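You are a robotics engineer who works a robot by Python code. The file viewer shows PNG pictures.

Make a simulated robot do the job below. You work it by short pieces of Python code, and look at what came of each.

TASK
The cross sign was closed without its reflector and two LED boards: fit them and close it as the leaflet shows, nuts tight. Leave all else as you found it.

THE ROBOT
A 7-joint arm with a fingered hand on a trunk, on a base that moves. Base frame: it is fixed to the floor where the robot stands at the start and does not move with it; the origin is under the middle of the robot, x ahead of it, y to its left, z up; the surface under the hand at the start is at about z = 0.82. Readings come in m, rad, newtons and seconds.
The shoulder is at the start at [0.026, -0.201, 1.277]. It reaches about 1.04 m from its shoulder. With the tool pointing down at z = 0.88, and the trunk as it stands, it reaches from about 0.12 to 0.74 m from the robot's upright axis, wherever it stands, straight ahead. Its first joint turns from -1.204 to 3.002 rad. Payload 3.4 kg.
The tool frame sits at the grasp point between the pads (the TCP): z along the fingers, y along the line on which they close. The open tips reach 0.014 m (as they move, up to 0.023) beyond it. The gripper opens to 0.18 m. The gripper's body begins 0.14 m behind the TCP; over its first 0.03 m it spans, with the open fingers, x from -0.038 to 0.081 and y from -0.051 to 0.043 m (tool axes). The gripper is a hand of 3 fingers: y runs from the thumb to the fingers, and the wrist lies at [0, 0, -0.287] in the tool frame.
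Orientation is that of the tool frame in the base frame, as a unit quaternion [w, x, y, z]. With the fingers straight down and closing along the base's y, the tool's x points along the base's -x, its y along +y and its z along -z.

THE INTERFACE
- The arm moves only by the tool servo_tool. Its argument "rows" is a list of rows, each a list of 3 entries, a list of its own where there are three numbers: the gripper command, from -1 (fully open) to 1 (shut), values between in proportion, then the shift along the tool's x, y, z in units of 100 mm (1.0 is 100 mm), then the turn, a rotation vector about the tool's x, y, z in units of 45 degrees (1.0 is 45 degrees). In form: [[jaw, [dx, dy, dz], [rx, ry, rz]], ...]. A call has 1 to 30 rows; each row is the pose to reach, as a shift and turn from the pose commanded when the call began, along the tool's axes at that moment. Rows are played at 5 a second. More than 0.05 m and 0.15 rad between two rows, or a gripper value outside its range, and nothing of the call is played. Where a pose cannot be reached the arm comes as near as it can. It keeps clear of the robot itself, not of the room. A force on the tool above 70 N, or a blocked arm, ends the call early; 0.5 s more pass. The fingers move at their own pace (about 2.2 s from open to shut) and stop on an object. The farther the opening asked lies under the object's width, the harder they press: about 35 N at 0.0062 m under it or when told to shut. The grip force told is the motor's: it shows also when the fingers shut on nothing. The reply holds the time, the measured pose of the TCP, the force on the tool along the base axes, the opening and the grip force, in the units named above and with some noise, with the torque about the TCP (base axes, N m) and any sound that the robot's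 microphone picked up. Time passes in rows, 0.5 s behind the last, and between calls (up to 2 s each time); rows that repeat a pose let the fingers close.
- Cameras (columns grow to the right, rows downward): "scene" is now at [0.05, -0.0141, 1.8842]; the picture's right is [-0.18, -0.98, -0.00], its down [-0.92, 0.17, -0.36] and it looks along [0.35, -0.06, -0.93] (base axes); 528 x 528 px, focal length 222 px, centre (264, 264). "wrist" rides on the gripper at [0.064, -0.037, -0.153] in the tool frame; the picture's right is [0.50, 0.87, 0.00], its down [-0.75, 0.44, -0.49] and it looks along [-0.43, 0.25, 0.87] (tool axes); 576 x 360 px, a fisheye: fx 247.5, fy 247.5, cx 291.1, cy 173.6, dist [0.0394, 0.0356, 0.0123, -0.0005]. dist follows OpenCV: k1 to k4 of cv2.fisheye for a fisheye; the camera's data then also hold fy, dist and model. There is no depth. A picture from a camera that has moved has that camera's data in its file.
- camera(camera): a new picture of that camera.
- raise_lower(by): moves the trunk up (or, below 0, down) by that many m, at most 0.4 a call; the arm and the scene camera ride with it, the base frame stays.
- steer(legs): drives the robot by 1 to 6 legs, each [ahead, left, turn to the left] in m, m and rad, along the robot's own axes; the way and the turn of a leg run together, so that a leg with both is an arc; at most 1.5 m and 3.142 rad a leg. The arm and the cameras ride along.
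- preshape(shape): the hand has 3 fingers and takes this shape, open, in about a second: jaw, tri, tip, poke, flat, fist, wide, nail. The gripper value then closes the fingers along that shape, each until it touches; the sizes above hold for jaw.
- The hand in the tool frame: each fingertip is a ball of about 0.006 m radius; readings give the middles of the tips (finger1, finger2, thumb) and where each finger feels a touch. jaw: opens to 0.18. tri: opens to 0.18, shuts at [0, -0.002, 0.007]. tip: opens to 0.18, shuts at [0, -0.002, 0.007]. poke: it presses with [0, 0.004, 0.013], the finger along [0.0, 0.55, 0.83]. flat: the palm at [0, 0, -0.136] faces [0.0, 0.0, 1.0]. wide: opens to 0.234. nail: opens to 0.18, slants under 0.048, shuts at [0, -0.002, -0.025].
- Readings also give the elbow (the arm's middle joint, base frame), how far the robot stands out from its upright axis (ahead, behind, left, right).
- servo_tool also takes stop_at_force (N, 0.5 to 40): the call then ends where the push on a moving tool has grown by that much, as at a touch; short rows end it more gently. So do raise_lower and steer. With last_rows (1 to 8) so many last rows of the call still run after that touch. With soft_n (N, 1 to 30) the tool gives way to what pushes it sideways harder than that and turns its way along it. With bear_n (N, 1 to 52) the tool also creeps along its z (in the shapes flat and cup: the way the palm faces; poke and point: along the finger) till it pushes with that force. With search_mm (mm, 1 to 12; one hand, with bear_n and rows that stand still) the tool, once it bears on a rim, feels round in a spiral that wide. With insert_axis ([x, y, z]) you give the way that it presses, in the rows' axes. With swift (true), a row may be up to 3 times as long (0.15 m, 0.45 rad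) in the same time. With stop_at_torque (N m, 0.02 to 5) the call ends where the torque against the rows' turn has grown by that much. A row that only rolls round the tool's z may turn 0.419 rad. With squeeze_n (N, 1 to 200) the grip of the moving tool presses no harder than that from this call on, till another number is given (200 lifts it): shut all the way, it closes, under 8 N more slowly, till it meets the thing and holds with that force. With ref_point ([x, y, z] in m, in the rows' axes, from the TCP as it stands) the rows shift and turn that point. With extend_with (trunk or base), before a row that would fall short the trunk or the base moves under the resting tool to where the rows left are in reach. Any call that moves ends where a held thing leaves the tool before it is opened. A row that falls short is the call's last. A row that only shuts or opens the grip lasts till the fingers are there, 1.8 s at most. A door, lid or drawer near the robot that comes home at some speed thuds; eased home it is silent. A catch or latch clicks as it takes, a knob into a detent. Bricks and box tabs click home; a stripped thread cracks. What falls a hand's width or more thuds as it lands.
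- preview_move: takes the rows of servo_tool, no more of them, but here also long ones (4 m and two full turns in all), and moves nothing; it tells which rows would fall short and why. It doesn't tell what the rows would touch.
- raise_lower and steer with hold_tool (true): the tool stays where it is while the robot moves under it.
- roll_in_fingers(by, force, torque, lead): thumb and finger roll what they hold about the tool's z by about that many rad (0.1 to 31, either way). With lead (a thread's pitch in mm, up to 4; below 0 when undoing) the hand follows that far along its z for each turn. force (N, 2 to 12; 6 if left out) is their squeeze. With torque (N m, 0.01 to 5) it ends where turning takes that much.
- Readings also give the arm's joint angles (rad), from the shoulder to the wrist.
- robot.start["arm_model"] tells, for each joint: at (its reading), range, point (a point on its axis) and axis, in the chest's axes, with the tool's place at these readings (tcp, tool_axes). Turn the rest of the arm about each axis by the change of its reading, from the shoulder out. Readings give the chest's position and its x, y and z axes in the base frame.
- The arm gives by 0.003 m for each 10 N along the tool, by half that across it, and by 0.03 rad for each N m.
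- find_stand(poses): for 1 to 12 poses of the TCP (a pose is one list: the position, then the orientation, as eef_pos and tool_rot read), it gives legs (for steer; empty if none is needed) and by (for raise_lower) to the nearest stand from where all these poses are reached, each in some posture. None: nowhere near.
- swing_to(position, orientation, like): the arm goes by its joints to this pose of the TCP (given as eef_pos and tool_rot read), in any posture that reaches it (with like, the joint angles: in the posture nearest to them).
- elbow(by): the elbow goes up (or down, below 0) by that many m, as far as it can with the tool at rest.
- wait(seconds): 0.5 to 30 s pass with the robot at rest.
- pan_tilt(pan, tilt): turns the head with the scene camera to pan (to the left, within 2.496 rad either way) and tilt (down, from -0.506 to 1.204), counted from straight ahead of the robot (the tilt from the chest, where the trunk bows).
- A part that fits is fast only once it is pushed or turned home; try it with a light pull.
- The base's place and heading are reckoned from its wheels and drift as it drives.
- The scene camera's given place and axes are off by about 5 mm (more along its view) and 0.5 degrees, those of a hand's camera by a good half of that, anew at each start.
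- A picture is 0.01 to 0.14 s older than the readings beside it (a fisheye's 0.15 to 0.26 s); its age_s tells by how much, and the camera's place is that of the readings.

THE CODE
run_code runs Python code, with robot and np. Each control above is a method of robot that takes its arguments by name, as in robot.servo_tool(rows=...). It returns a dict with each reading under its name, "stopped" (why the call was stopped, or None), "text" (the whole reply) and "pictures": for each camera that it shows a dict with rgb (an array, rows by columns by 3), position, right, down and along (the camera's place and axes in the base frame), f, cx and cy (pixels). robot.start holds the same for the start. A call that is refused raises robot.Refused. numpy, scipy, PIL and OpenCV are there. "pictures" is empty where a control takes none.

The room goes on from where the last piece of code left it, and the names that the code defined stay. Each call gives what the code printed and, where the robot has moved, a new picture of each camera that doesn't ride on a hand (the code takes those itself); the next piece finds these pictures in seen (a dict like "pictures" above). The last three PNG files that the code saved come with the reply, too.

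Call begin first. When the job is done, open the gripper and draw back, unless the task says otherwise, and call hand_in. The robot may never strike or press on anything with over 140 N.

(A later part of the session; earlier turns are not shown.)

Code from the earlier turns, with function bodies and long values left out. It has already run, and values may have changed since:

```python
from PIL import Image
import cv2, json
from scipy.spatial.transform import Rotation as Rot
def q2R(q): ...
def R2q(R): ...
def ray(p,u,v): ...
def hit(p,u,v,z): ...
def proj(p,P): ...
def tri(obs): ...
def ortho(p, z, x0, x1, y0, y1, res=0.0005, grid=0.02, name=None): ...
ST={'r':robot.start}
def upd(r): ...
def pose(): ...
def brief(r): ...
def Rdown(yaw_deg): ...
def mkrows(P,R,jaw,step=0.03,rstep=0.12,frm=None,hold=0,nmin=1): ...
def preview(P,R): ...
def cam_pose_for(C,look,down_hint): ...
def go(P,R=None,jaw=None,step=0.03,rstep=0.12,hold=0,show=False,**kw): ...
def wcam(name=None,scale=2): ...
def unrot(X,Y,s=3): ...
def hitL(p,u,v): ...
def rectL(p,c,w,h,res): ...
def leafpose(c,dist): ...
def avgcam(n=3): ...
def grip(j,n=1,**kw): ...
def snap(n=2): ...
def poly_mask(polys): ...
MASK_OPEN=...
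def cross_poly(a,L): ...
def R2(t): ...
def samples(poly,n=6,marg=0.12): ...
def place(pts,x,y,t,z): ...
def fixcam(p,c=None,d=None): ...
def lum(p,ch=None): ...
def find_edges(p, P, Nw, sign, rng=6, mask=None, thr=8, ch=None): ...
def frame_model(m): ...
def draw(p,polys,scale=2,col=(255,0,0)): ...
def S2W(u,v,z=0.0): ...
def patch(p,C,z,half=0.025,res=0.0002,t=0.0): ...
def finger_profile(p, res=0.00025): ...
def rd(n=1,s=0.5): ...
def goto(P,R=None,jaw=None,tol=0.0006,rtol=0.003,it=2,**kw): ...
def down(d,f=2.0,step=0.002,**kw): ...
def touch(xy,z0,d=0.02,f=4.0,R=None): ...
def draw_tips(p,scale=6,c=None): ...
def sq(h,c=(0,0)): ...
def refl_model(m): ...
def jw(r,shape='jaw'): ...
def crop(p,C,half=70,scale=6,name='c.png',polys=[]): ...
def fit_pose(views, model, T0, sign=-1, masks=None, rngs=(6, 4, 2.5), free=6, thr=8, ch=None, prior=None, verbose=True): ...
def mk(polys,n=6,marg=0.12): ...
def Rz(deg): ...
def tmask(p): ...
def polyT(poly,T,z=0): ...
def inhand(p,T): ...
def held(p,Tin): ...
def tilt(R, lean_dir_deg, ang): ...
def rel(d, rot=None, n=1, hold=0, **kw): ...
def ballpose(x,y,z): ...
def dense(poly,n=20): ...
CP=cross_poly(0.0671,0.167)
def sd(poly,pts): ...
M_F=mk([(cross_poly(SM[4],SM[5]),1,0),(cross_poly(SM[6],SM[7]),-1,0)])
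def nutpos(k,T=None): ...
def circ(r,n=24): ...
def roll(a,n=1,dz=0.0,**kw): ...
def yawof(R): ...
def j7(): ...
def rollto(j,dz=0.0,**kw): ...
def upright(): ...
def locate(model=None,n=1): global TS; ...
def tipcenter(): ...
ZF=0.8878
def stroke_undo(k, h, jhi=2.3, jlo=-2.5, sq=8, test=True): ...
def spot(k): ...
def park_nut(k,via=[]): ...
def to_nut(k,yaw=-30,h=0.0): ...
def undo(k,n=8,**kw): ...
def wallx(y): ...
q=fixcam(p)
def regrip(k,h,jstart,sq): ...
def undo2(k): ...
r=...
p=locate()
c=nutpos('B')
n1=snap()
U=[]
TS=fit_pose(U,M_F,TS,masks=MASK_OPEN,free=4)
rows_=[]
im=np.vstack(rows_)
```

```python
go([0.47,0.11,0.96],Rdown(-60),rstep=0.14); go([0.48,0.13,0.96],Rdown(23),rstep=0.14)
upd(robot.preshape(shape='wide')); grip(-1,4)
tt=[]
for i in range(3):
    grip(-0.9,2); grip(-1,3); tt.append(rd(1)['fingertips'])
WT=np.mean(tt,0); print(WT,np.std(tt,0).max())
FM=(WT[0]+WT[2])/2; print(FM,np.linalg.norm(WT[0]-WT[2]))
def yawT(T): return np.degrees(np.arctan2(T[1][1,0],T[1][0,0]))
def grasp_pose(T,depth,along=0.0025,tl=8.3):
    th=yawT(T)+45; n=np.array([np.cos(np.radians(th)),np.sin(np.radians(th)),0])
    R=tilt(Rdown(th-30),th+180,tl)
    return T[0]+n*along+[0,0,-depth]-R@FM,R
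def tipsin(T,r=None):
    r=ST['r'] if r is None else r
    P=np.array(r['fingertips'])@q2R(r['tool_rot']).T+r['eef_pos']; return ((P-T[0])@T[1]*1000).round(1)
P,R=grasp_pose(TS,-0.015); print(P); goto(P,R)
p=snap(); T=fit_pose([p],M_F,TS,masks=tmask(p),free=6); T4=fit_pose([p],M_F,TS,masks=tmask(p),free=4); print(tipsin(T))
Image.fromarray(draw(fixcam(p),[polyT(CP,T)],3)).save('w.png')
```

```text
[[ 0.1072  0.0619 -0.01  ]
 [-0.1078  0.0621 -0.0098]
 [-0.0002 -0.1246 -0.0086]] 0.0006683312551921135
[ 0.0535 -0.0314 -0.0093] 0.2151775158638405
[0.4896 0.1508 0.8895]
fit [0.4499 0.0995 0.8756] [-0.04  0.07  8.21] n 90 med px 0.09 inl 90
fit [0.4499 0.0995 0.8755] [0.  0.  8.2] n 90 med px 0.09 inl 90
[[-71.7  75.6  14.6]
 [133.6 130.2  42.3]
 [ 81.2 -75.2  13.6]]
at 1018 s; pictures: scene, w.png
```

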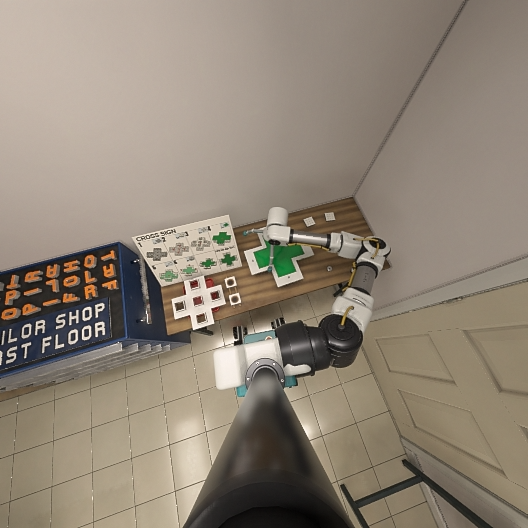

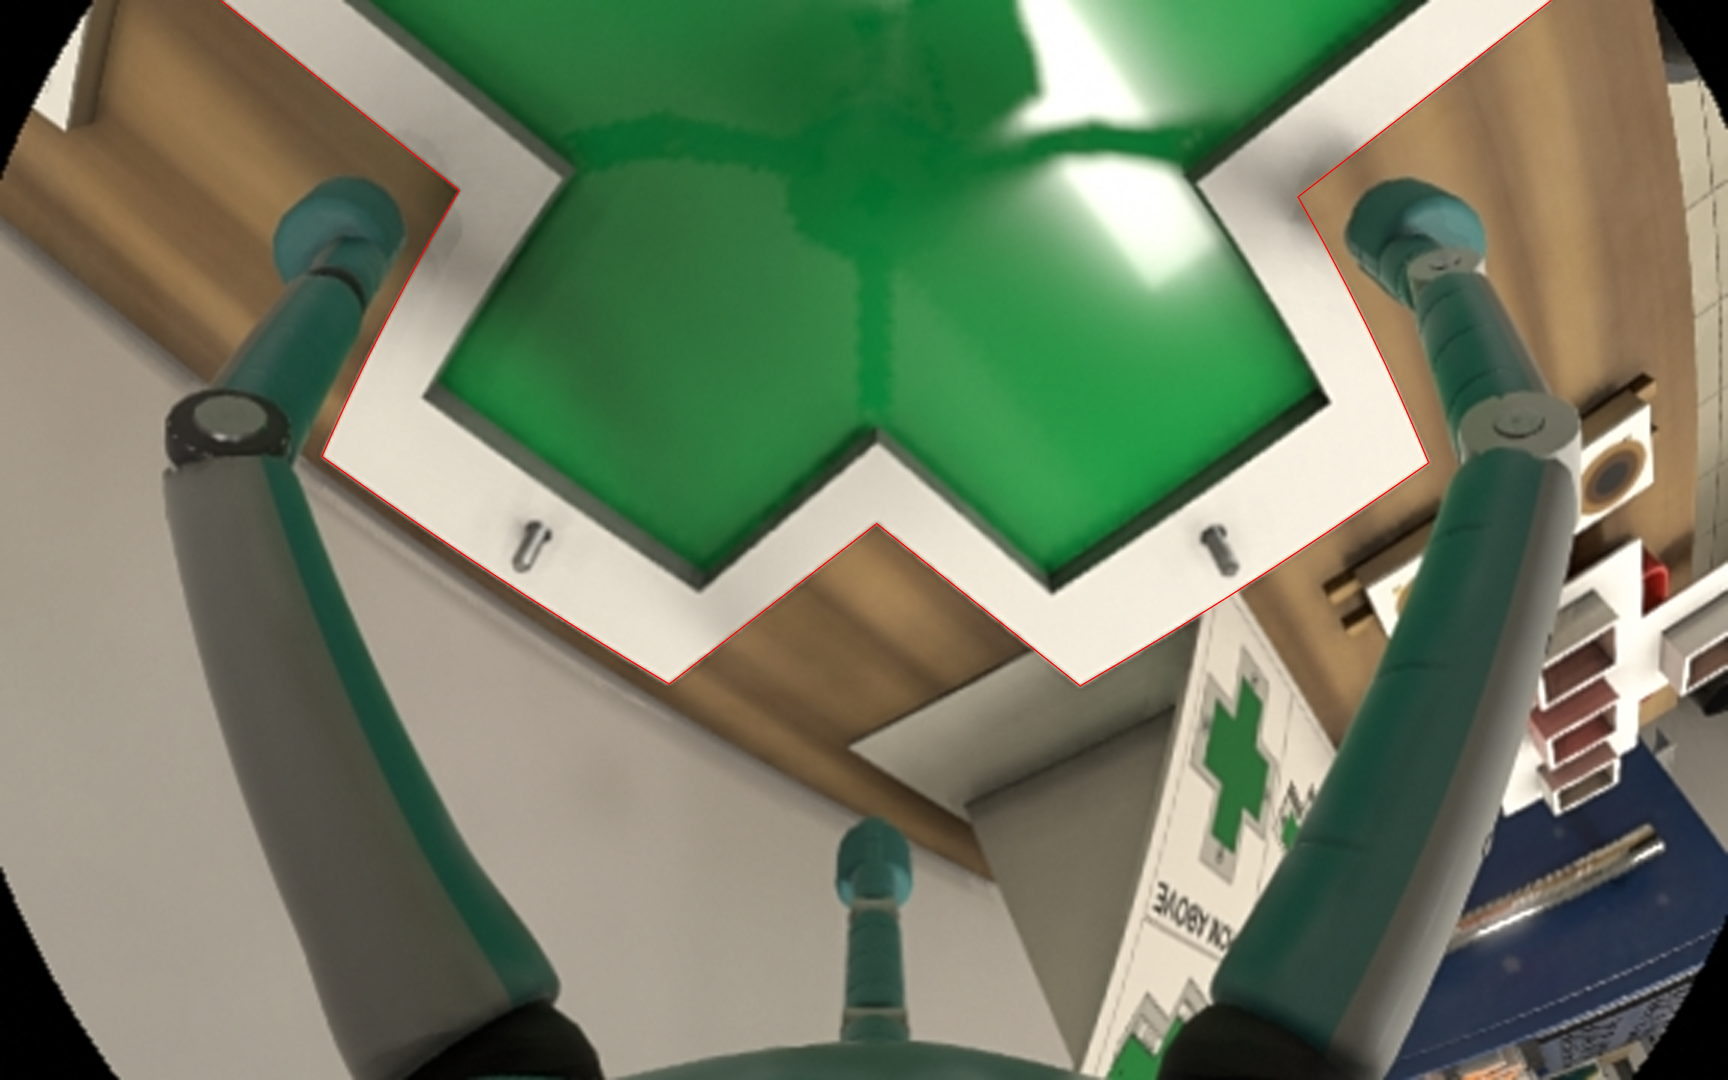

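```python
def relto(P,R,gain=1.0,n=None,**kw):
    p,Rc=pose(); d=(np.asarray(P)-p)*gain; w=Rot.from_matrix(R@Rc.T).as_rotvec()*gain
    if n is None: n=max(1,int(np.ceil(np.linalg.norm(d)/0.004)),int(np.ceil(np.linalg.norm(w)/0.03)))
    return rel(d,w,n=n,**kw)
def tipsinW(T,tips):
    p,R=pose(); return (((tips@R.T+p)-T[0])@T[1]*1000).round(1)
def servo_grasp(T,model,depth,its=4,tol=0.0006,along=0.0025,ch=None,sign=-1,maskf=None,**kw):
    maskf=maskf or tmask
    for i in range(its+1):
        p=snap(); T=fit_pose([p],model,T,masks=maskf(p),free=6,verbose=False,ch=ch,sign=sign,rngs=(4,2.5))
        Tl=(T[0],Rz(yawT(T))); P,R=grasp_pose(Tl,depth,along); e=P-pose()[0]; er=Rot.from_matrix(R@pose()[1].T).as_rotvec()
        print('  err',(e*1000).round(1),np.degrees(er).round(2),tipsinW(T,WT)[[0,2]].ravel(),ST['r']['force'])
        if i==its or (np.linalg.norm(e)<tol*1.5 and np.linalg.norm(er)<0.005): break
        r=relto(P,R,gain=0.8 if np.linalg.norm(e)<0.003 else 1.0,**kw)
        if r['stopped']: print(brief(r)); break
    return T,p
T,p=servo_grasp(T,M_F,-0.008)
r=rel([0,0,-0.0095],n=10,stop_at_force=3); print(brief(r),r.get('touch'))
T,p=servo_grasp(T,M_F,0.0015,its=0)
Image.fromarray(draw(fixcam(p),[polyT(CP,T)],3)[:720]).save('w.png')
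```

```text
err [-2.8  1.3 -6.5] [-0.14  0.21 -0.28] [-72.   75.5  14.8  81.  -75.9  13.7] [-0.5, -0.1, -0.1]
  err [ 0.6 -0.8 -0.3] [-0.14  0.07  0.14] [-74.7  78.9   9.   77.1 -73.5   7.3] [0.4, 0.3, 0.8]
  err [-0.   0.2  0.3] [ 0.36 -0.06  0.2 ] [-74.2  78.    8.5  77.4 -74.6   7.7] [0.1, -0.7, -0.2]
  err [ 0.  -2.   0.7] [-0.37  0.02  0.35] [-73.9  80.5   8.3  77.4 -72.6   5.7] [-0.7, -0.4, 0.1]
  err [ 0.6  0.9 -2.5] [ 0.18 -0.2  -0.17] [-75.2  76.6  11.8  77.4 -75.1   9.9] [0.3, 0.1, 0.1]
clock 1024.9 | eef_pos [0.49, 0.1511, 0.874] | tool_rot [0.053, -0.204, 0.976, 0.048] | force [-0.1, 0.5, 0.8] | ft_torque [-0.01, 0.02, 0.04] | width 0.2334 | gripper_force 0.1 | stopped None None
  err [-0.2 -0.1 -0.5] [ 0.05 -0.1  -0.28] [-74.3  77.3  -0.   78.6 -74.1  -1.8] [0.1, 0.9, -0.1]
at 1025 s; pictures: scene, w.png
```

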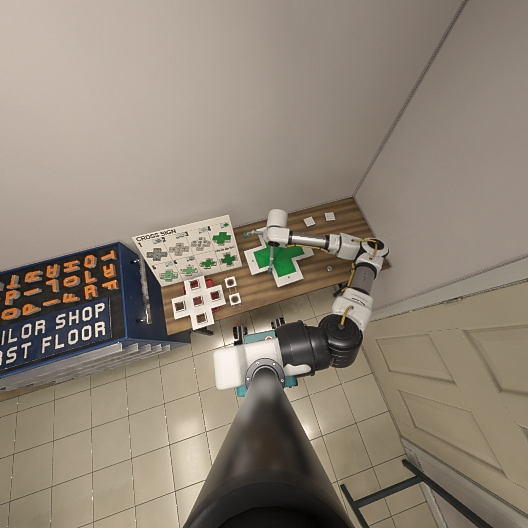

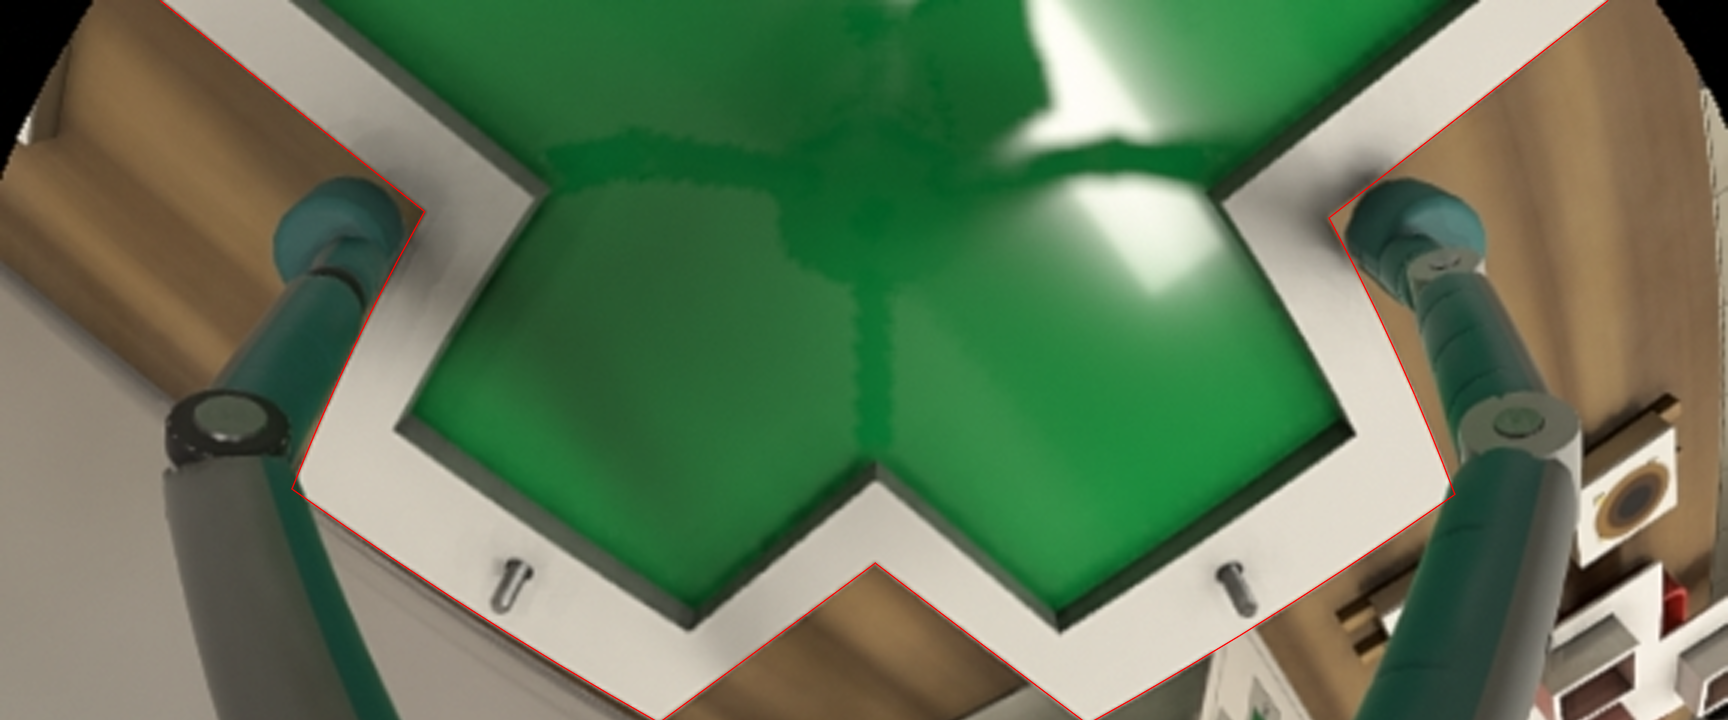

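```python
r=rel([0,0,-0.0015],n=2,stop_at_force=3); print(brief(r)); T,p=servo_grasp(T,M_F,0.0025,its=0)
r=grip(-0.7,3,squeeze_n=10); print(brief(r),r.get('touch')); T,p=servo_grasp(T,M_F,0.0025,its=0); print(tipsin(T))
r=grip(1.0,6,squeeze_n=10); print(brief(r),r.get('touch')); T,p=servo_grasp(T,M_F,0.0025,its=0); print(tipsin(T),ST['r']['fingertips'],T[0],yawT(T))
Image.fromarray(draw(fixcam(p),[polyT(CP,T)],3)).save('w.png')
```

```text
clock 1026.1 | eef_pos [0.4903, 0.1511, 0.8732] | tool_rot [0.053, -0.204, 0.976, 0.048] | force [0.9, -0.3, 1.0] | ft_torque [-0.04, 0.01, -0.01] | width 0.2334 | gripper_force 0.0 | stopped None
  err [-2.5  0.6 -0.7] [ 0.05 -0.1  -0.37] [-72.1  76.1  -1.   81.  -75.   -2.4] [-0.5, -0.1, 0.5]
clock 1028.0 | eef_pos [0.4889, 0.1475, 0.8744] | tool_rot [0.052, -0.203, 0.977, 0.044] | force [-3.5, -6.3, 4.1] | ft_torque [-0.17, 0.1, 0.12] | width 0.2046 | gripper_force 9.9 | stopped None [[0.0982, 0.0592, -0.0066], None, [-0.0006, -0.1131, -0.0067]]
  err [ 1.6  6.2 -4.7] [ 0.45 -0.37 -1.05] [-77.1  69.7   4.6  77.7 -79.7   1.1] [-3.8, -5.7, 3.6]
[[-70.2  70.8   0.2]
 [ 97.3  96.4  -0.9]
 [ 75.2 -72.7  -1.5]]
clock 1030.2 | eef_pos [0.4889, 0.1476, 0.8746] | tool_rot [0.049, -0.202, 0.977, 0.044] | force [-3.4, -6.1, 3.0] | ft_torque [-0.13, 0.16, -0.04] | width 0.2044 | gripper_force 10.3 | stopped None [[0.0992, 0.0579, -0.007], None, [-0.0008, -0.1129, -0.0068]]
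  err [ 1.3  6.  -5. ] [ 0.55 -0.36 -0.83] [-76.7  70.4   4.8  77.6 -79.6   1.6] [-2.8, -6.2, 3.7]
[[-71.   70.8   1.7]
 [ 97.9  96.5  -0.8]
 [ 75.1 -72.6  -1.1]] [[0.102, 0.0605, -0.0064], [-0.0666, 0.0386, 0.0107], [0.0006, -0.1174, -0.0055]] [0.4509 0.1016 0.8724] 7.526352513479242
at 1031 s; pictures: scene, w.png
```

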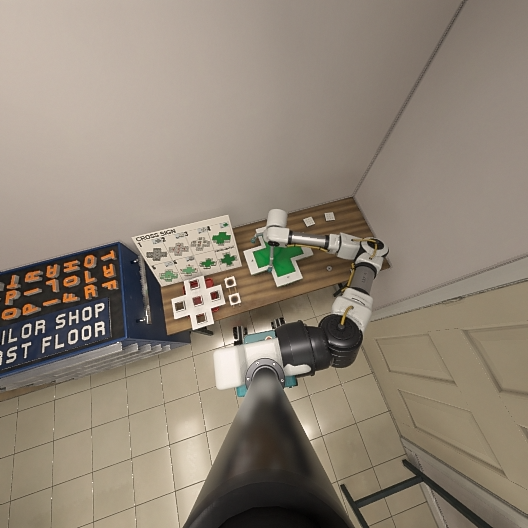

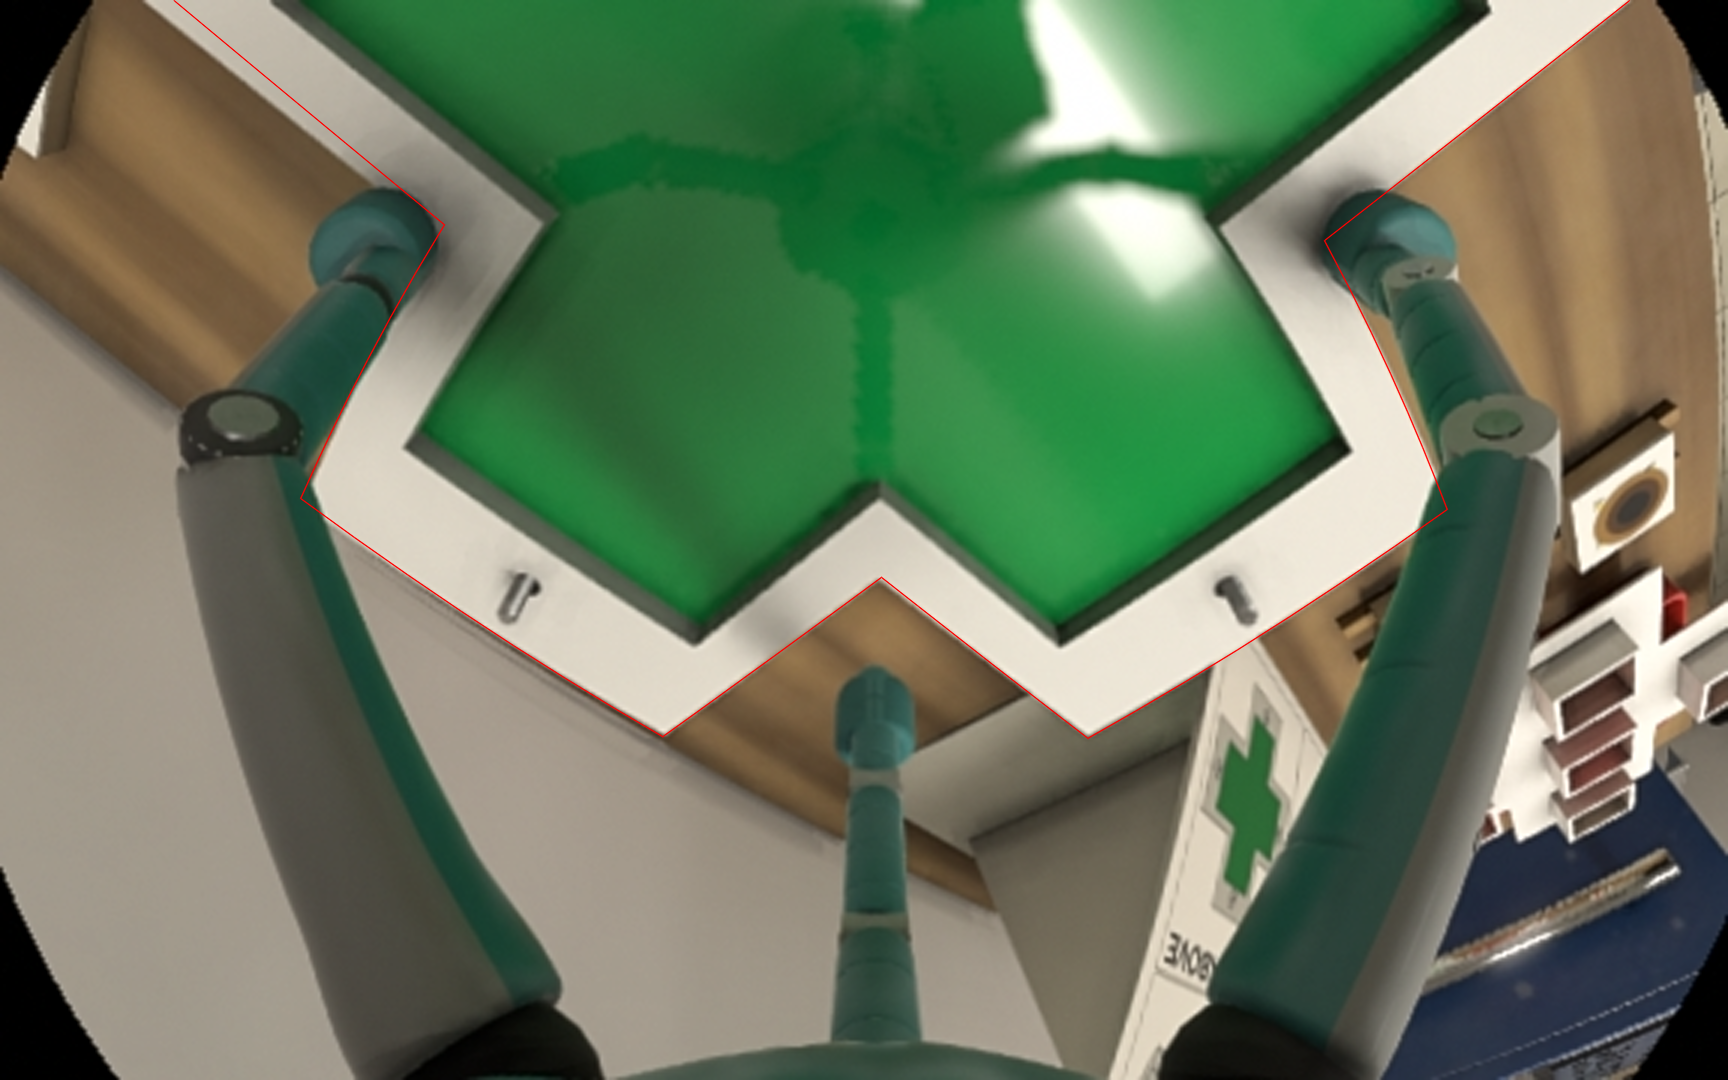

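```python
r=rel([-0.0008,-0.0014,0.0003]); print(brief(r))
for sq in (10,16,24):
    r=grip(1.0,8,squeeze_n=sq); print(sq,brief(r),r['fingertips'],r.get('touch'))
```

```text
clock 1030.9 | eef_pos [0.4889, 0.1476, 0.8746] | tool_rot [0.05, -0.202, 0.977, 0.044] | force [-2.5, -5.6, 4.3] | ft_torque [-0.15, 0.16, -0.03] | width 0.2044 | gripper_force 10.0 | stopped None
10 clock 1032.8 | eef_pos [0.4888, 0.1472, 0.8747] | tool_rot [0.05, -0.202, 0.977, 0.044] | force [-2.7, -6.3, 4.1] | ft_torque [-0.13, 0.14, -0.13] | width 0.2049 | gripper_force 9.9 | stopped None [[0.102, 0.0605, -0.0064], [-0.0666, 0.0386, 0.0107], [0.0001, -0.1166, -0.0059]] [[0.0986, 0.0579, -0.0073], None, [-0.0008, -0.1126, -0.0073]]
16 clock 1034.5 | eef_pos [0.4878, 0.1453, 0.8764] | tool_rot [0.05, -0.2, 0.978, 0.043] | force [-2.9, -6.2, 3.5] | ft_torque [-0.18, 0.14, -0.14] | width 0.202 | gripper_force 15.9 | stopped None [[0.1013, 0.0591, -0.0064], [-0.0532, 0.0309, 0.0134], [-0.0001, -0.1149, -0.005]] [[0.0976, 0.0576, -0.0064], None, [-0.0005, -0.1123, -0.0068]]
24 clock 1036.4 | eef_pos [0.4872, 0.1441, 0.8747] | tool_rot [0.049, -0.201, 0.977, 0.042] | force [-4.2, -8.6, 4.4] | ft_torque [-0.27, 0.09, -0.15] | width 0.1701 | gripper_force 23.9 | stopped None [[0.1001, 0.0608, -0.0051], [-0.0377, 0.0231, 0.0139], [0.0006, -0.114, -0.0061]] [[0.0978, 0.0583, -0.0058], [-0.0363, 0.019, 0.0139], [-0.0005, -0.1099, -0.0057]]
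at 1036 s; pictures: scene
```

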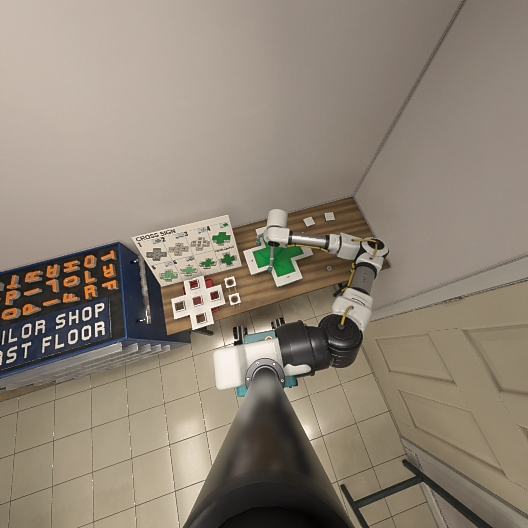

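```python
rd(2); p=snap(); T=fit_pose([p],M_F,(TS[0]+[0,0.002,0],TS[1]),masks=tmask(p),free=4,rngs=(8,5,3)); T=fit_pose([p],M_F,T,masks=tmask(p),free=6,rngs=(4,2.5)); print(tipsin(T),brief(ST['r']))
Image.fromarray(draw(fixcam(p),[polyT(CP,T)],3)).save('w.png')
```

```text
fit [0.4517 0.1009 0.8745] [0.   0.   8.17] n 83 med px 0.10 inl 83
fit [0.4517 0.1009 0.8747] [-0.1   0.09  8.17] n 83 med px 0.09 inl 83
[[-70.9  69.8  -1.2]
 [ 73.1  70.6  -8.5]
 [ 70.7 -73.   -2.4]] clock 1037.9 | eef_pos [0.4873, 0.1442, 0.8747] | tool_rot [0.049, -0.201, 0.977, 0.042] | force [-4.5, -8.8, 4.9] | ft_torque [-0.24, 0.17, -0.14] | width 0.1705 | gripper_force 24.1 | stopped None
at 1038 s; pictures: scene, w.png
```

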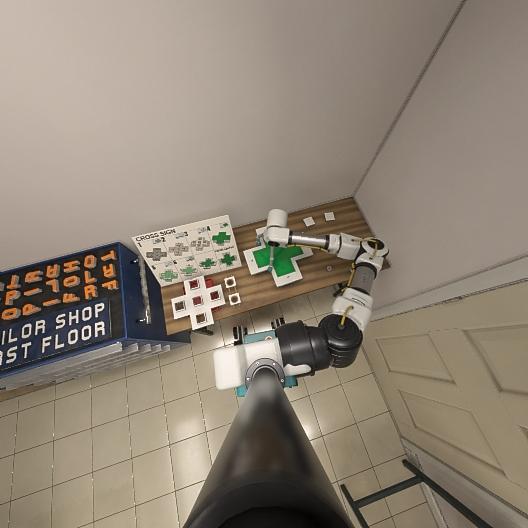

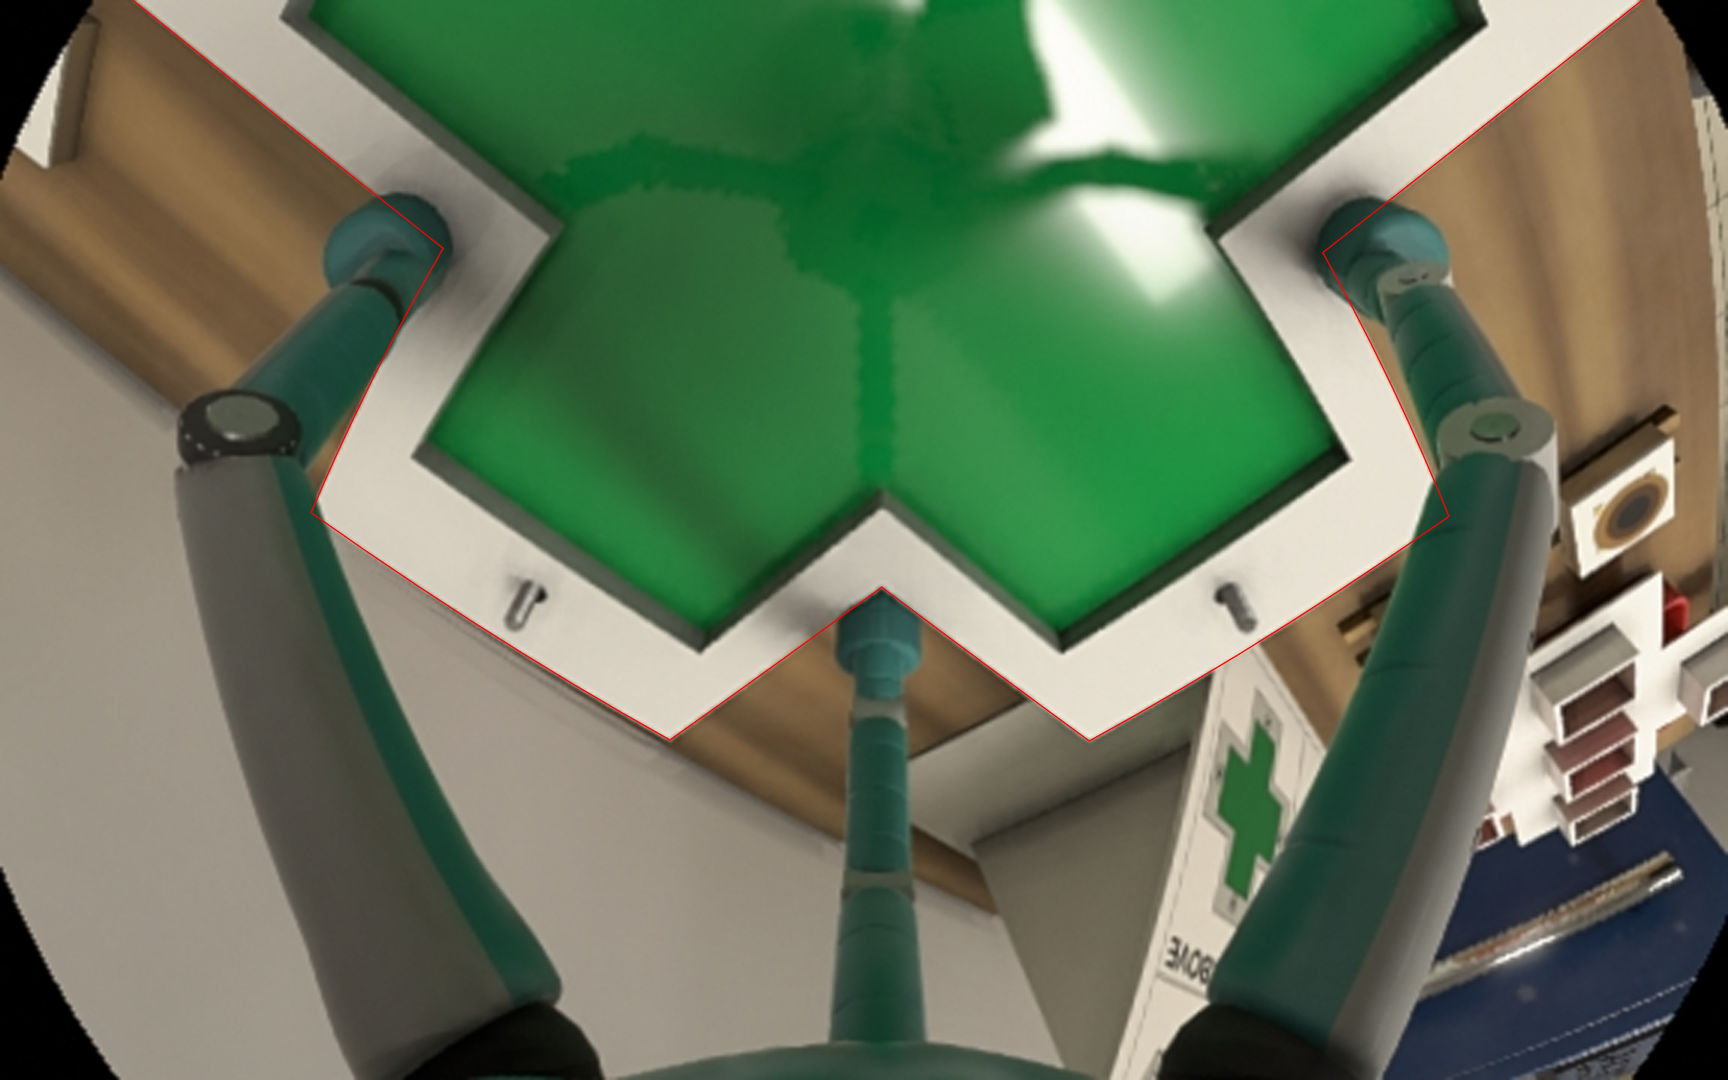

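```python
r=grip(-1,6); print(brief(r),r['fingertips']); rel([0,0,0.01],n=3)
def grasp_pose(T,depth,along=-0.001,tl=11.7):
    th=yawT(T)+45; n=np.array([np.cos(np.radians(th)),np.sin(np.radians(th)),0])
    R=tilt(Rdown(th-30),th+180,tl)
    return T[0]+n*along+[0,0,-depth]-R@FM,R
p=snap(); T=fit_pose([p],M_F,T,masks=tmask(p),free=4,rngs=(8,5,3)); TS=T
T,p=servo_grasp(T,M_F,-0.008,its=3,along=-0.001,tol=0.0007)
P,R=grasp_pose((T[0],Rz(yawT(T))),0.0025)
r=relto(P,R,n=10,stop_at_force=3); print(brief(r),r.get('touch'))
T,p=servo_grasp(T,M_F,0.0025,its=0,along=-0.001)
```

```text
clock 1041.8 | eef_pos [0.4871, 0.1437, 0.8737] | tool_rot [0.046, -0.199, 0.978, 0.041] | force [-0.3, 0.7, 0.0] | ft_torque [-0.04, 0.07, -0.05] | width 0.2325 | gripper_force 0.1 | stopped None [[0.1072, 0.0616, -0.0099], [-0.1059, 0.0612, -0.0096], [0.0005, -0.1234, -0.0095]]
fit [0.4509 0.0974 0.8749] [-0.1   0.09  8.3 ] n 92 med px 0.13 inl 92
  err [-1.9 -1.8  5. ] [ 2.8  -2.25 -0.21] [-74.9  76.3   8.1  77.9 -75.2   5.8] [0.4, 0.3, 0.1]
  err [ 0.5  1.9 -1.3] [ 0.08  0.13 -0.25] [-77.8  73.    9.4  75.1 -78.4   9.3] [0.3, -0.4, 0.3]
  err [ 3.1  0.4 -2. ] [ 0.07 -0.03  0.32] [-79.8  76.1  10.7  71.6 -76.8   9.4] [-0.6, 0.0, 0.1]
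  err [-1.7 -1.9  2.1] [-0.01 -0.   -0.39] [-75.1  76.2   6.7  78.2 -74.8   5. ] [0.1, 0.1, 0.1]
clock 1049.8 | eef_pos [0.4892, 0.1485, 0.8769] | tool_rot [0.076, -0.199, 0.975, 0.068] | force [-0.6, 0.4, -0.2] | ft_torque [0.01, 0.02, 0.0] | width 0.2329 | gripper_force 0.1 | stopped None None
  err [-1.7  0.  -1.6] [-0.04 -0.04  0.23] [-75.   75.5  -0.2  76.6 -77.1  -1.5] [0.2, 0.2, 0.3]
at 1050 s; pictures: scene
```

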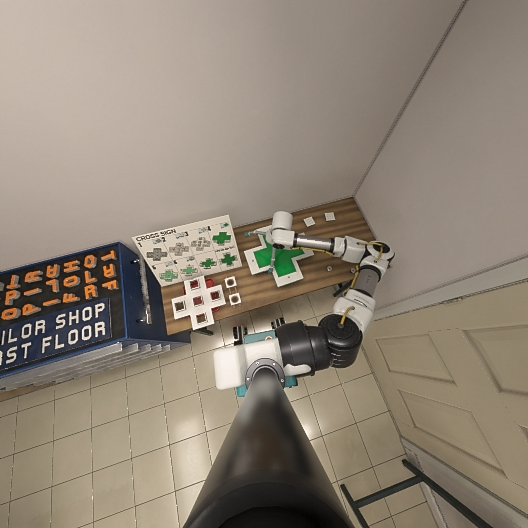

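```python
r=rel([-0.0008,0,-0.002],n=2,stop_at_force=3); print(brief(r)); T,p=servo_grasp(T,M_F,0.0025,its=0,along=-0.001)
r=grip(1.0,14,squeeze_n=30); print(brief(r),r.get('touch'))
def look(T,model=None,ch=None,sign=-1,maskf=None,rngs=(8,5,3),n=2,verbose=True):
    model=M_F if model is None else model; maskf=maskf or tmask
    p=snap(n); m=maskf(p); T=fit_pose([p],model,T,masks=m,free=4,rngs=rngs,verbose=False,ch=ch,sign=sign); T=fit_pose([p],model,T,masks=m,free=6,rngs=(5,3,2),ch=ch,sign=sign,verbose=verbose)
    return T,p
T,p=look(T); print(tipsin(T),ST['r']['force'])
def relax(n=3,fz=None,k=0.0003):
    for i in range(n):
        r=rd(2); f=np.array(r['force']); f[2]=0 if fz is None else f[2]-fz
        print('  f',r['force'],r['ft_torque'])
        if np.linalg.norm(f)<1.2: break
        rel(f*k,n=2)
relax()
T,p=look(T); print(tipsin(T),ST['r']['force'],ST['r'].get('touch'))
```

```text
clock 1051.0 | eef_pos [0.488, 0.1475, 0.8753] | tool_rot [0.076, -0.199, 0.975, 0.068] | force [0.6, 0.7, -0.4] | ft_torque [-0.01, -0.03, 0.01] | width 0.2329 | gripper_force 0.0 | stopped None
  err [ 1.2  0.1 -0.1] [-0.04 -0.04  0.14] [-78.   75.7  -1.5  73.9 -76.7  -3.3] [0.5, -1.1, 0.2]
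clock 1055.1 | eef_pos [0.4879, 0.1471, 0.8751] | tool_rot [0.076, -0.199, 0.975, 0.068] | force [0.2, -0.3, 0.0] | ft_torque [-0.01, 0.01, -0.01] | width 0.2029 | gripper_force 0.0 | stopped None [None, None, [0.0043, -0.1153, -0.0107]]
fit [0.4516 0.0998 0.8739] [-0.08  0.04  8.37] n 88 med px 0.08 inl 88
[[-74.4  73.9  -2.1]
 [ 88.4  87.3   6.5]
 [ 73.1 -74.9  -3.4]] [0.3, 0.5, -0.1]
  f [0.8, -0.05, -0.25] [-0.005, -0.025, 0.02]
fit [0.4516 0.0999 0.874 ] [-0.07  0.04  8.37] n 86 med px 0.07 inl 86
[[-74.3  73.9  -2.2]
 [ 72.4  71.3   1.8]
 [ 73.2 -74.9  -3.5]] [0.2, 0.2, 0.1] [None, [-0.0352, 0.0159, 0.009], [0.0034, -0.1148, -0.0111]]
at 1057 s; pictures: scene
```

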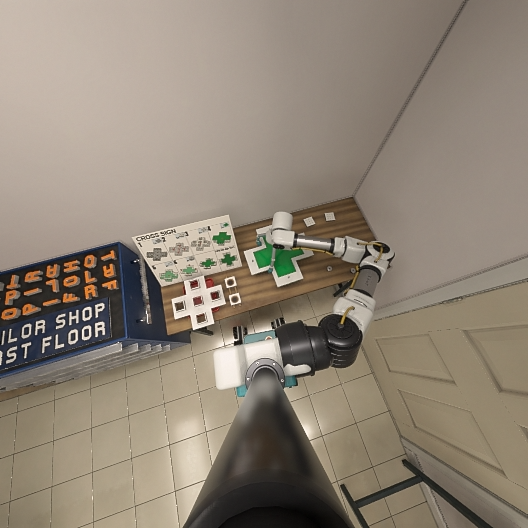

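```python
r=rd(1); print(brief(r),tipsin(T),r.get('touch'))
r=grip(-1,6); print(brief(r),r['fingertips']); rel([0,0,0.009],n=3)
def grasp_pose(T,depth,along=-0.0005,tl=8.6):
    th=yawT(T)+45; n=np.array([np.cos(np.radians(th)),np.sin(np.radians(th)),0])
    R=tilt(Rdown(th-30),th+180,tl)
    return T[0]+n*along+[0,0,-depth]-R@FM,R
T,p=look(T); TS=(T[0],Rz(yawT(T)))
P,R=grasp_pose(TS,-0.009); relto(P,R)
# how exactly does the arm follow small steps?
L=[]; cum=np.zeros(3); p00=None
for d in [(0,0,0),(0,0,0),(0,0,0.001),(0,0,0.001),(0,0,0.001),(0,0,-0.001),(0,0,-0.001),(0,0,-0.001),(0.001,0,0),(0.001,0,0),(-0.001,0,0),(-0.001,0,0),(0,0.001,0),(0,0.001,0),(0,-0.001,0),(0,-0.001,0)]:
    r=rel(d,n=2); cum+=d; a=np.array(r['eef_pos']); p=snap(1); Tk=fit_pose([p],M_F,T,masks=tmask(p),free=4,rngs=(4,2.5),verbose=False)
    vis=p['tcp']-(Tk[0]-TS[0])
    print(d,((a-P-cum)*1000).round(1),((p['tcp']-P-cum)*1000).round(1),'by camera',((vis-P-cum)*1000).round(1))
```

```text
clock 1057.7 | eef_pos [0.4884, 0.1458, 0.8766] | tool_rot [0.07795826452103306, -0.1988935210216099, 0.9744783065129133, 0.06896308015322154] | force [0.0, -0.9, 2.9] | ft_torque [-0.02, -0.14, -0.03] | width 0.1818 | gripper_force 29.8 | stopped None [[-70.3  72.   -3.1]
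 [ 68.1  66.7   4.4]
 [ 71.9 -71.3  -3.6]] [[0.0983, 0.0579, -0.0081], [-0.0311, 0.0189, 0.0114], [-0.0002, -0.1122, -0.0087]]
clock 1060.8 | eef_pos [0.4877, 0.1464, 0.8741] | tool_rot [0.076, -0.199, 0.975, 0.068] | force [0.0, 0.4, 0.6] | ft_torque [-0.01, 0.0, 0.0] | width 0.234 | gripper_force 0.0 | stopped None [[0.1083, 0.0621, -0.0104], [-0.1072, 0.0619, -0.0098], [0.0011, -0.1252, -0.0103]]
fit [0.4511 0.1009 0.8753] [-0.08  0.09  8.2 ] n 92 med px 0.09 inl 92
(0, 0, 0) [0.8 1.8 0.1] [0.8 1.9 0.1] by camera [-0.1  2.5  1. ]
(0, 0, 0) [0.8 1.8 0.1] [0.8 1.8 0.1] by camera [-0.2  2.5  1. ]
(0, 0, 0.001) [-0.   1.7  0.4] [0.3 1.8 0.9] by camera [-1.1  2.5  1.5]
(0, 0, 0.001) [1.1 1.  0.5] [1.1 1.2 0.7] by camera [1.3 2.3 1.2]
(0, 0, 0.001) [-0.2  1.4  0.2] [-0.1  1.4  0.4] by camera [0.2 2.1 0.1]
(0, 0, -0.001) [ 1.3  2.5 -0.3] [ 1.3  2.6 -0.6] by camera [2.4 3.4 1.4]
(0, 0, -0.001) [1.4 2.7 0.4] [1.4 2.8 0.3] by camera [2.5 3.7 2.3]
(0, 0, -0.001) [-0.5  0.8  0.5] [-0.1  1.1  0.5] by camera [0.9 1.8 1. ]
(0.001, 0, 0) [-1.   1.1  0.6] [-1.   1.2  0.6] by camera [0.1 1.9 1.2]
(0.001, 0, 0) [0.3 0.8 0.5] [0.5 0.8 0.5] by camera [1.4 1.5 1.4]
(-0.001, 0, 0) [0.9 1.3 0.4] [ 0.3  1.7 -0.2] by camera [1.  3.3 0.2]
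(-0.001, 0, 0) [-1.   2.  -0.8] [-1.2  2.1 -0.9] by camera [-0.6  2.9  0.8]
(0, 0.001, 0) [-1.4  1.8 -0.5] [-1.5  2.  -1. ] by camera [ 0.3  2.6 -0.8]
(0, 0.001, 0) [-0.9  1.1 -0.3] [-0.8  1.2 -0.3] by camera [-0.3  2.7  0.1]
(0, -0.001, 0) [-0.5  1.2 -0.1] [-0.4  1.1  0.1] by camera [0.1 1.  1. ]
(0, -0.001, 0) [-1.2  2.5  0. ] [-1.2  2.4 -0.1] by camera [-0.5  2.9  0.2]
at 1081 s; pictures: scene
```

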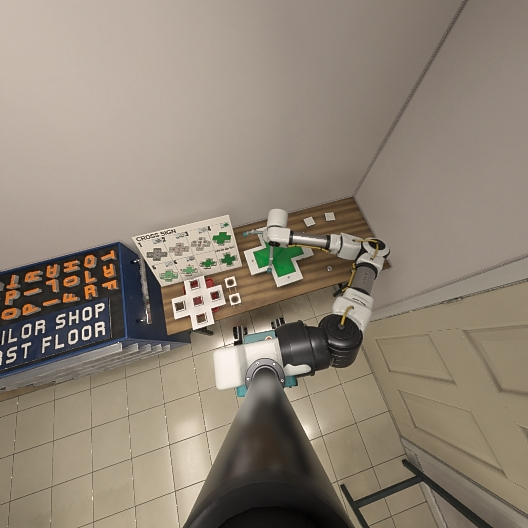

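```python
def mean_err(errf,n=4):
    # errf() -> (dpos,drot) wanted from the present pose; small up and down steps between the looks
    E=[];off=0.0
    for i in range(n):
        d,w=errf(); E.append(np.r_[d+[0,0,off],w])
        if i<n-1:
            s=0.001 if off==0 else -0.001; rel([0,0,s],n=1); off+=s
    E=np.array(E); m=E.mean(0); m[2]-=off
    print('  mean err',(m[:3]*1000).round(1),np.degrees(m[3:]).round(2),'sd',(E[:,:3].std(0)*1000).round(1))
    return m[:3],m[3:]
CUR={}
def grasp_err(model,depth,**kw):
    def f():
        T,p=look(CUR['T'],model,verbose=False,n=1,rngs=(6,3),**kw); CUR['T']=T
        P,R=grasp_pose((T[0],Rz(yawT(T))),depth); return P-pose()[0],Rot.from_matrix(R@pose()[1].T).as_rotvec()
    return f
CUR['T']=T
d,w=mean_err(grasp_err(M_F,0.003),5)
rel([d[0],d[1],0],w,n=2); r=rel([0,0,d[2]],n=10,stop_at_force=3); print(brief(r),r.get('touch'))
T,p=look(CUR['T']); print(tipsinW(T,WT))
if not r['stopped']:
    r=grip(1.0,30,squeeze_n=30); print(brief(r),r.get('touch')); r=rd(2)
    T,p=look(T); print(tipsin(T),brief(ST['r']),ST['r'].get('touch'))
```

```text
mean err [ -0.3  -2.4 -13.2] [-0.05  0.09  0.15] sd [0.9 1.1 0.7]
clock 1088.2 | eef_pos [0.4862, 0.1499, 0.872] | tool_rot [0.057, -0.199, 0.977, 0.05] | force [0.3, -0.4, 0.1] | ft_torque [-0.01, 0.01, 0.01] | width 0.234 | gripper_force 0.0 | stopped None None
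fit [0.451  0.1007 0.8748] [-0.05  0.15  8.2 ] n 86 med px 0.10 inl 86
[[-78.   75.6  -2.7]
 [128.3 129.3  25.9]
 [ 73.8 -77.   -3.8]]
clock 1095.4 | eef_pos [0.4886, 0.1503, 0.8723] | tool_rot [0.057, -0.197, 0.978, 0.046] | force [-0.3, -2.5, 1.3] | ft_torque [-0.28, -0.01, -0.07] | width 0.1822 | gripper_force 29.4 | stopped None [[0.0995, 0.0582, -0.0102], [-0.0289, 0.0182, 0.0063], [-0.001, -0.1134, -0.0103]]
fit [0.4501 0.1007 0.8747] [-0.08  0.11  8.19] n 82 med px 0.10 inl 82
[[-68.5  74.   -5.2]
 [ 71.7  70.8  -3.3]
 [ 74.9 -71.2  -3.1]] clock 1097.0 | eef_pos [0.4886, 0.1503, 0.8723] | tool_rot [0.057, -0.198, 0.977, 0.046] | force [-0.6, -4.4, 1.7] | ft_torque [-0.23, -0.06, -0.01] | width 0.1822 | gripper_force 30.2 | stopped None [[0.0998, 0.0577, -0.0104], [-0.0285, 0.0165, 0.0066], [-0.0005, -0.114, -0.0099]]
at 1097 s; pictures: scene
```

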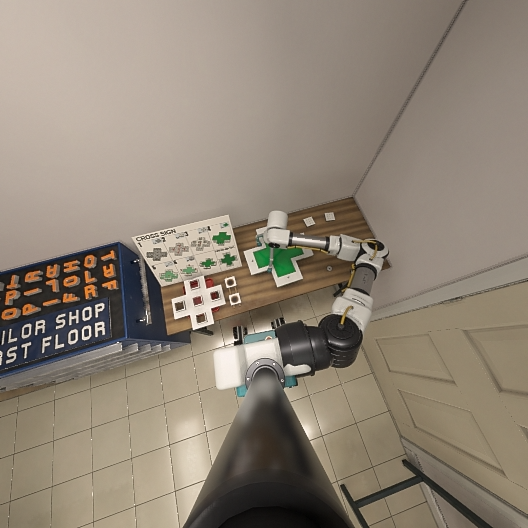

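```python
relax(2)
r=rel([0,0,0.008],n=8,stop_at_force=12); print(brief(r)); r=rd(3); print(brief(r))
T,p=look((T[0]+[0,0,0.006],T[1])); print(tipsin(T),ST['r'].get('touch'))
Image.fromarray(draw(fixcam(p),[polyT(CP,T)],3)).save('w.png')
```

```text
f [-0.6, -3.6, 1.65] [-0.23, -0.075, -0.01]
  f [-1.15, -1.55, 2.85] [-0.18, -0.09, 0.025]
clock 1103.3 | eef_pos [0.4878, 0.148, 0.8785] | tool_rot [0.057, -0.199, 0.977, 0.051] | force [-0.2, -2.1, -2.4] | ft_torque [0.15, -0.06, 0.0] | width 0.1812 | gripper_force 30.0 | stopped None
clock 1104.9 | eef_pos [0.48763, 0.1481, 0.8785] | tool_rot [0.05700057000855014, -0.19900199002985047, 0.9770097701465524, 0.0510005100076501] | force [0.27, -1.4, -2.43] | ft_torque [0.147, -0.083, -0.017] | width 0.1812 | gripper_force 30.0 | stopped None
fit [0.4511 0.0998 0.8805] [0.72 0.22 8.22] n 82 med px 0.09 inl 80
[[-70.2  73.8  -4.6]
 [ 70.1  69.4  -4.9]
 [ 73.3 -71.9  -2.6]] [[0.098, 0.0592, -0.01], [-0.0304, 0.0175, 0.0077], [-0.0013, -0.1137, -0.0084]]
at 1105 s; pictures: scene, w.png
```

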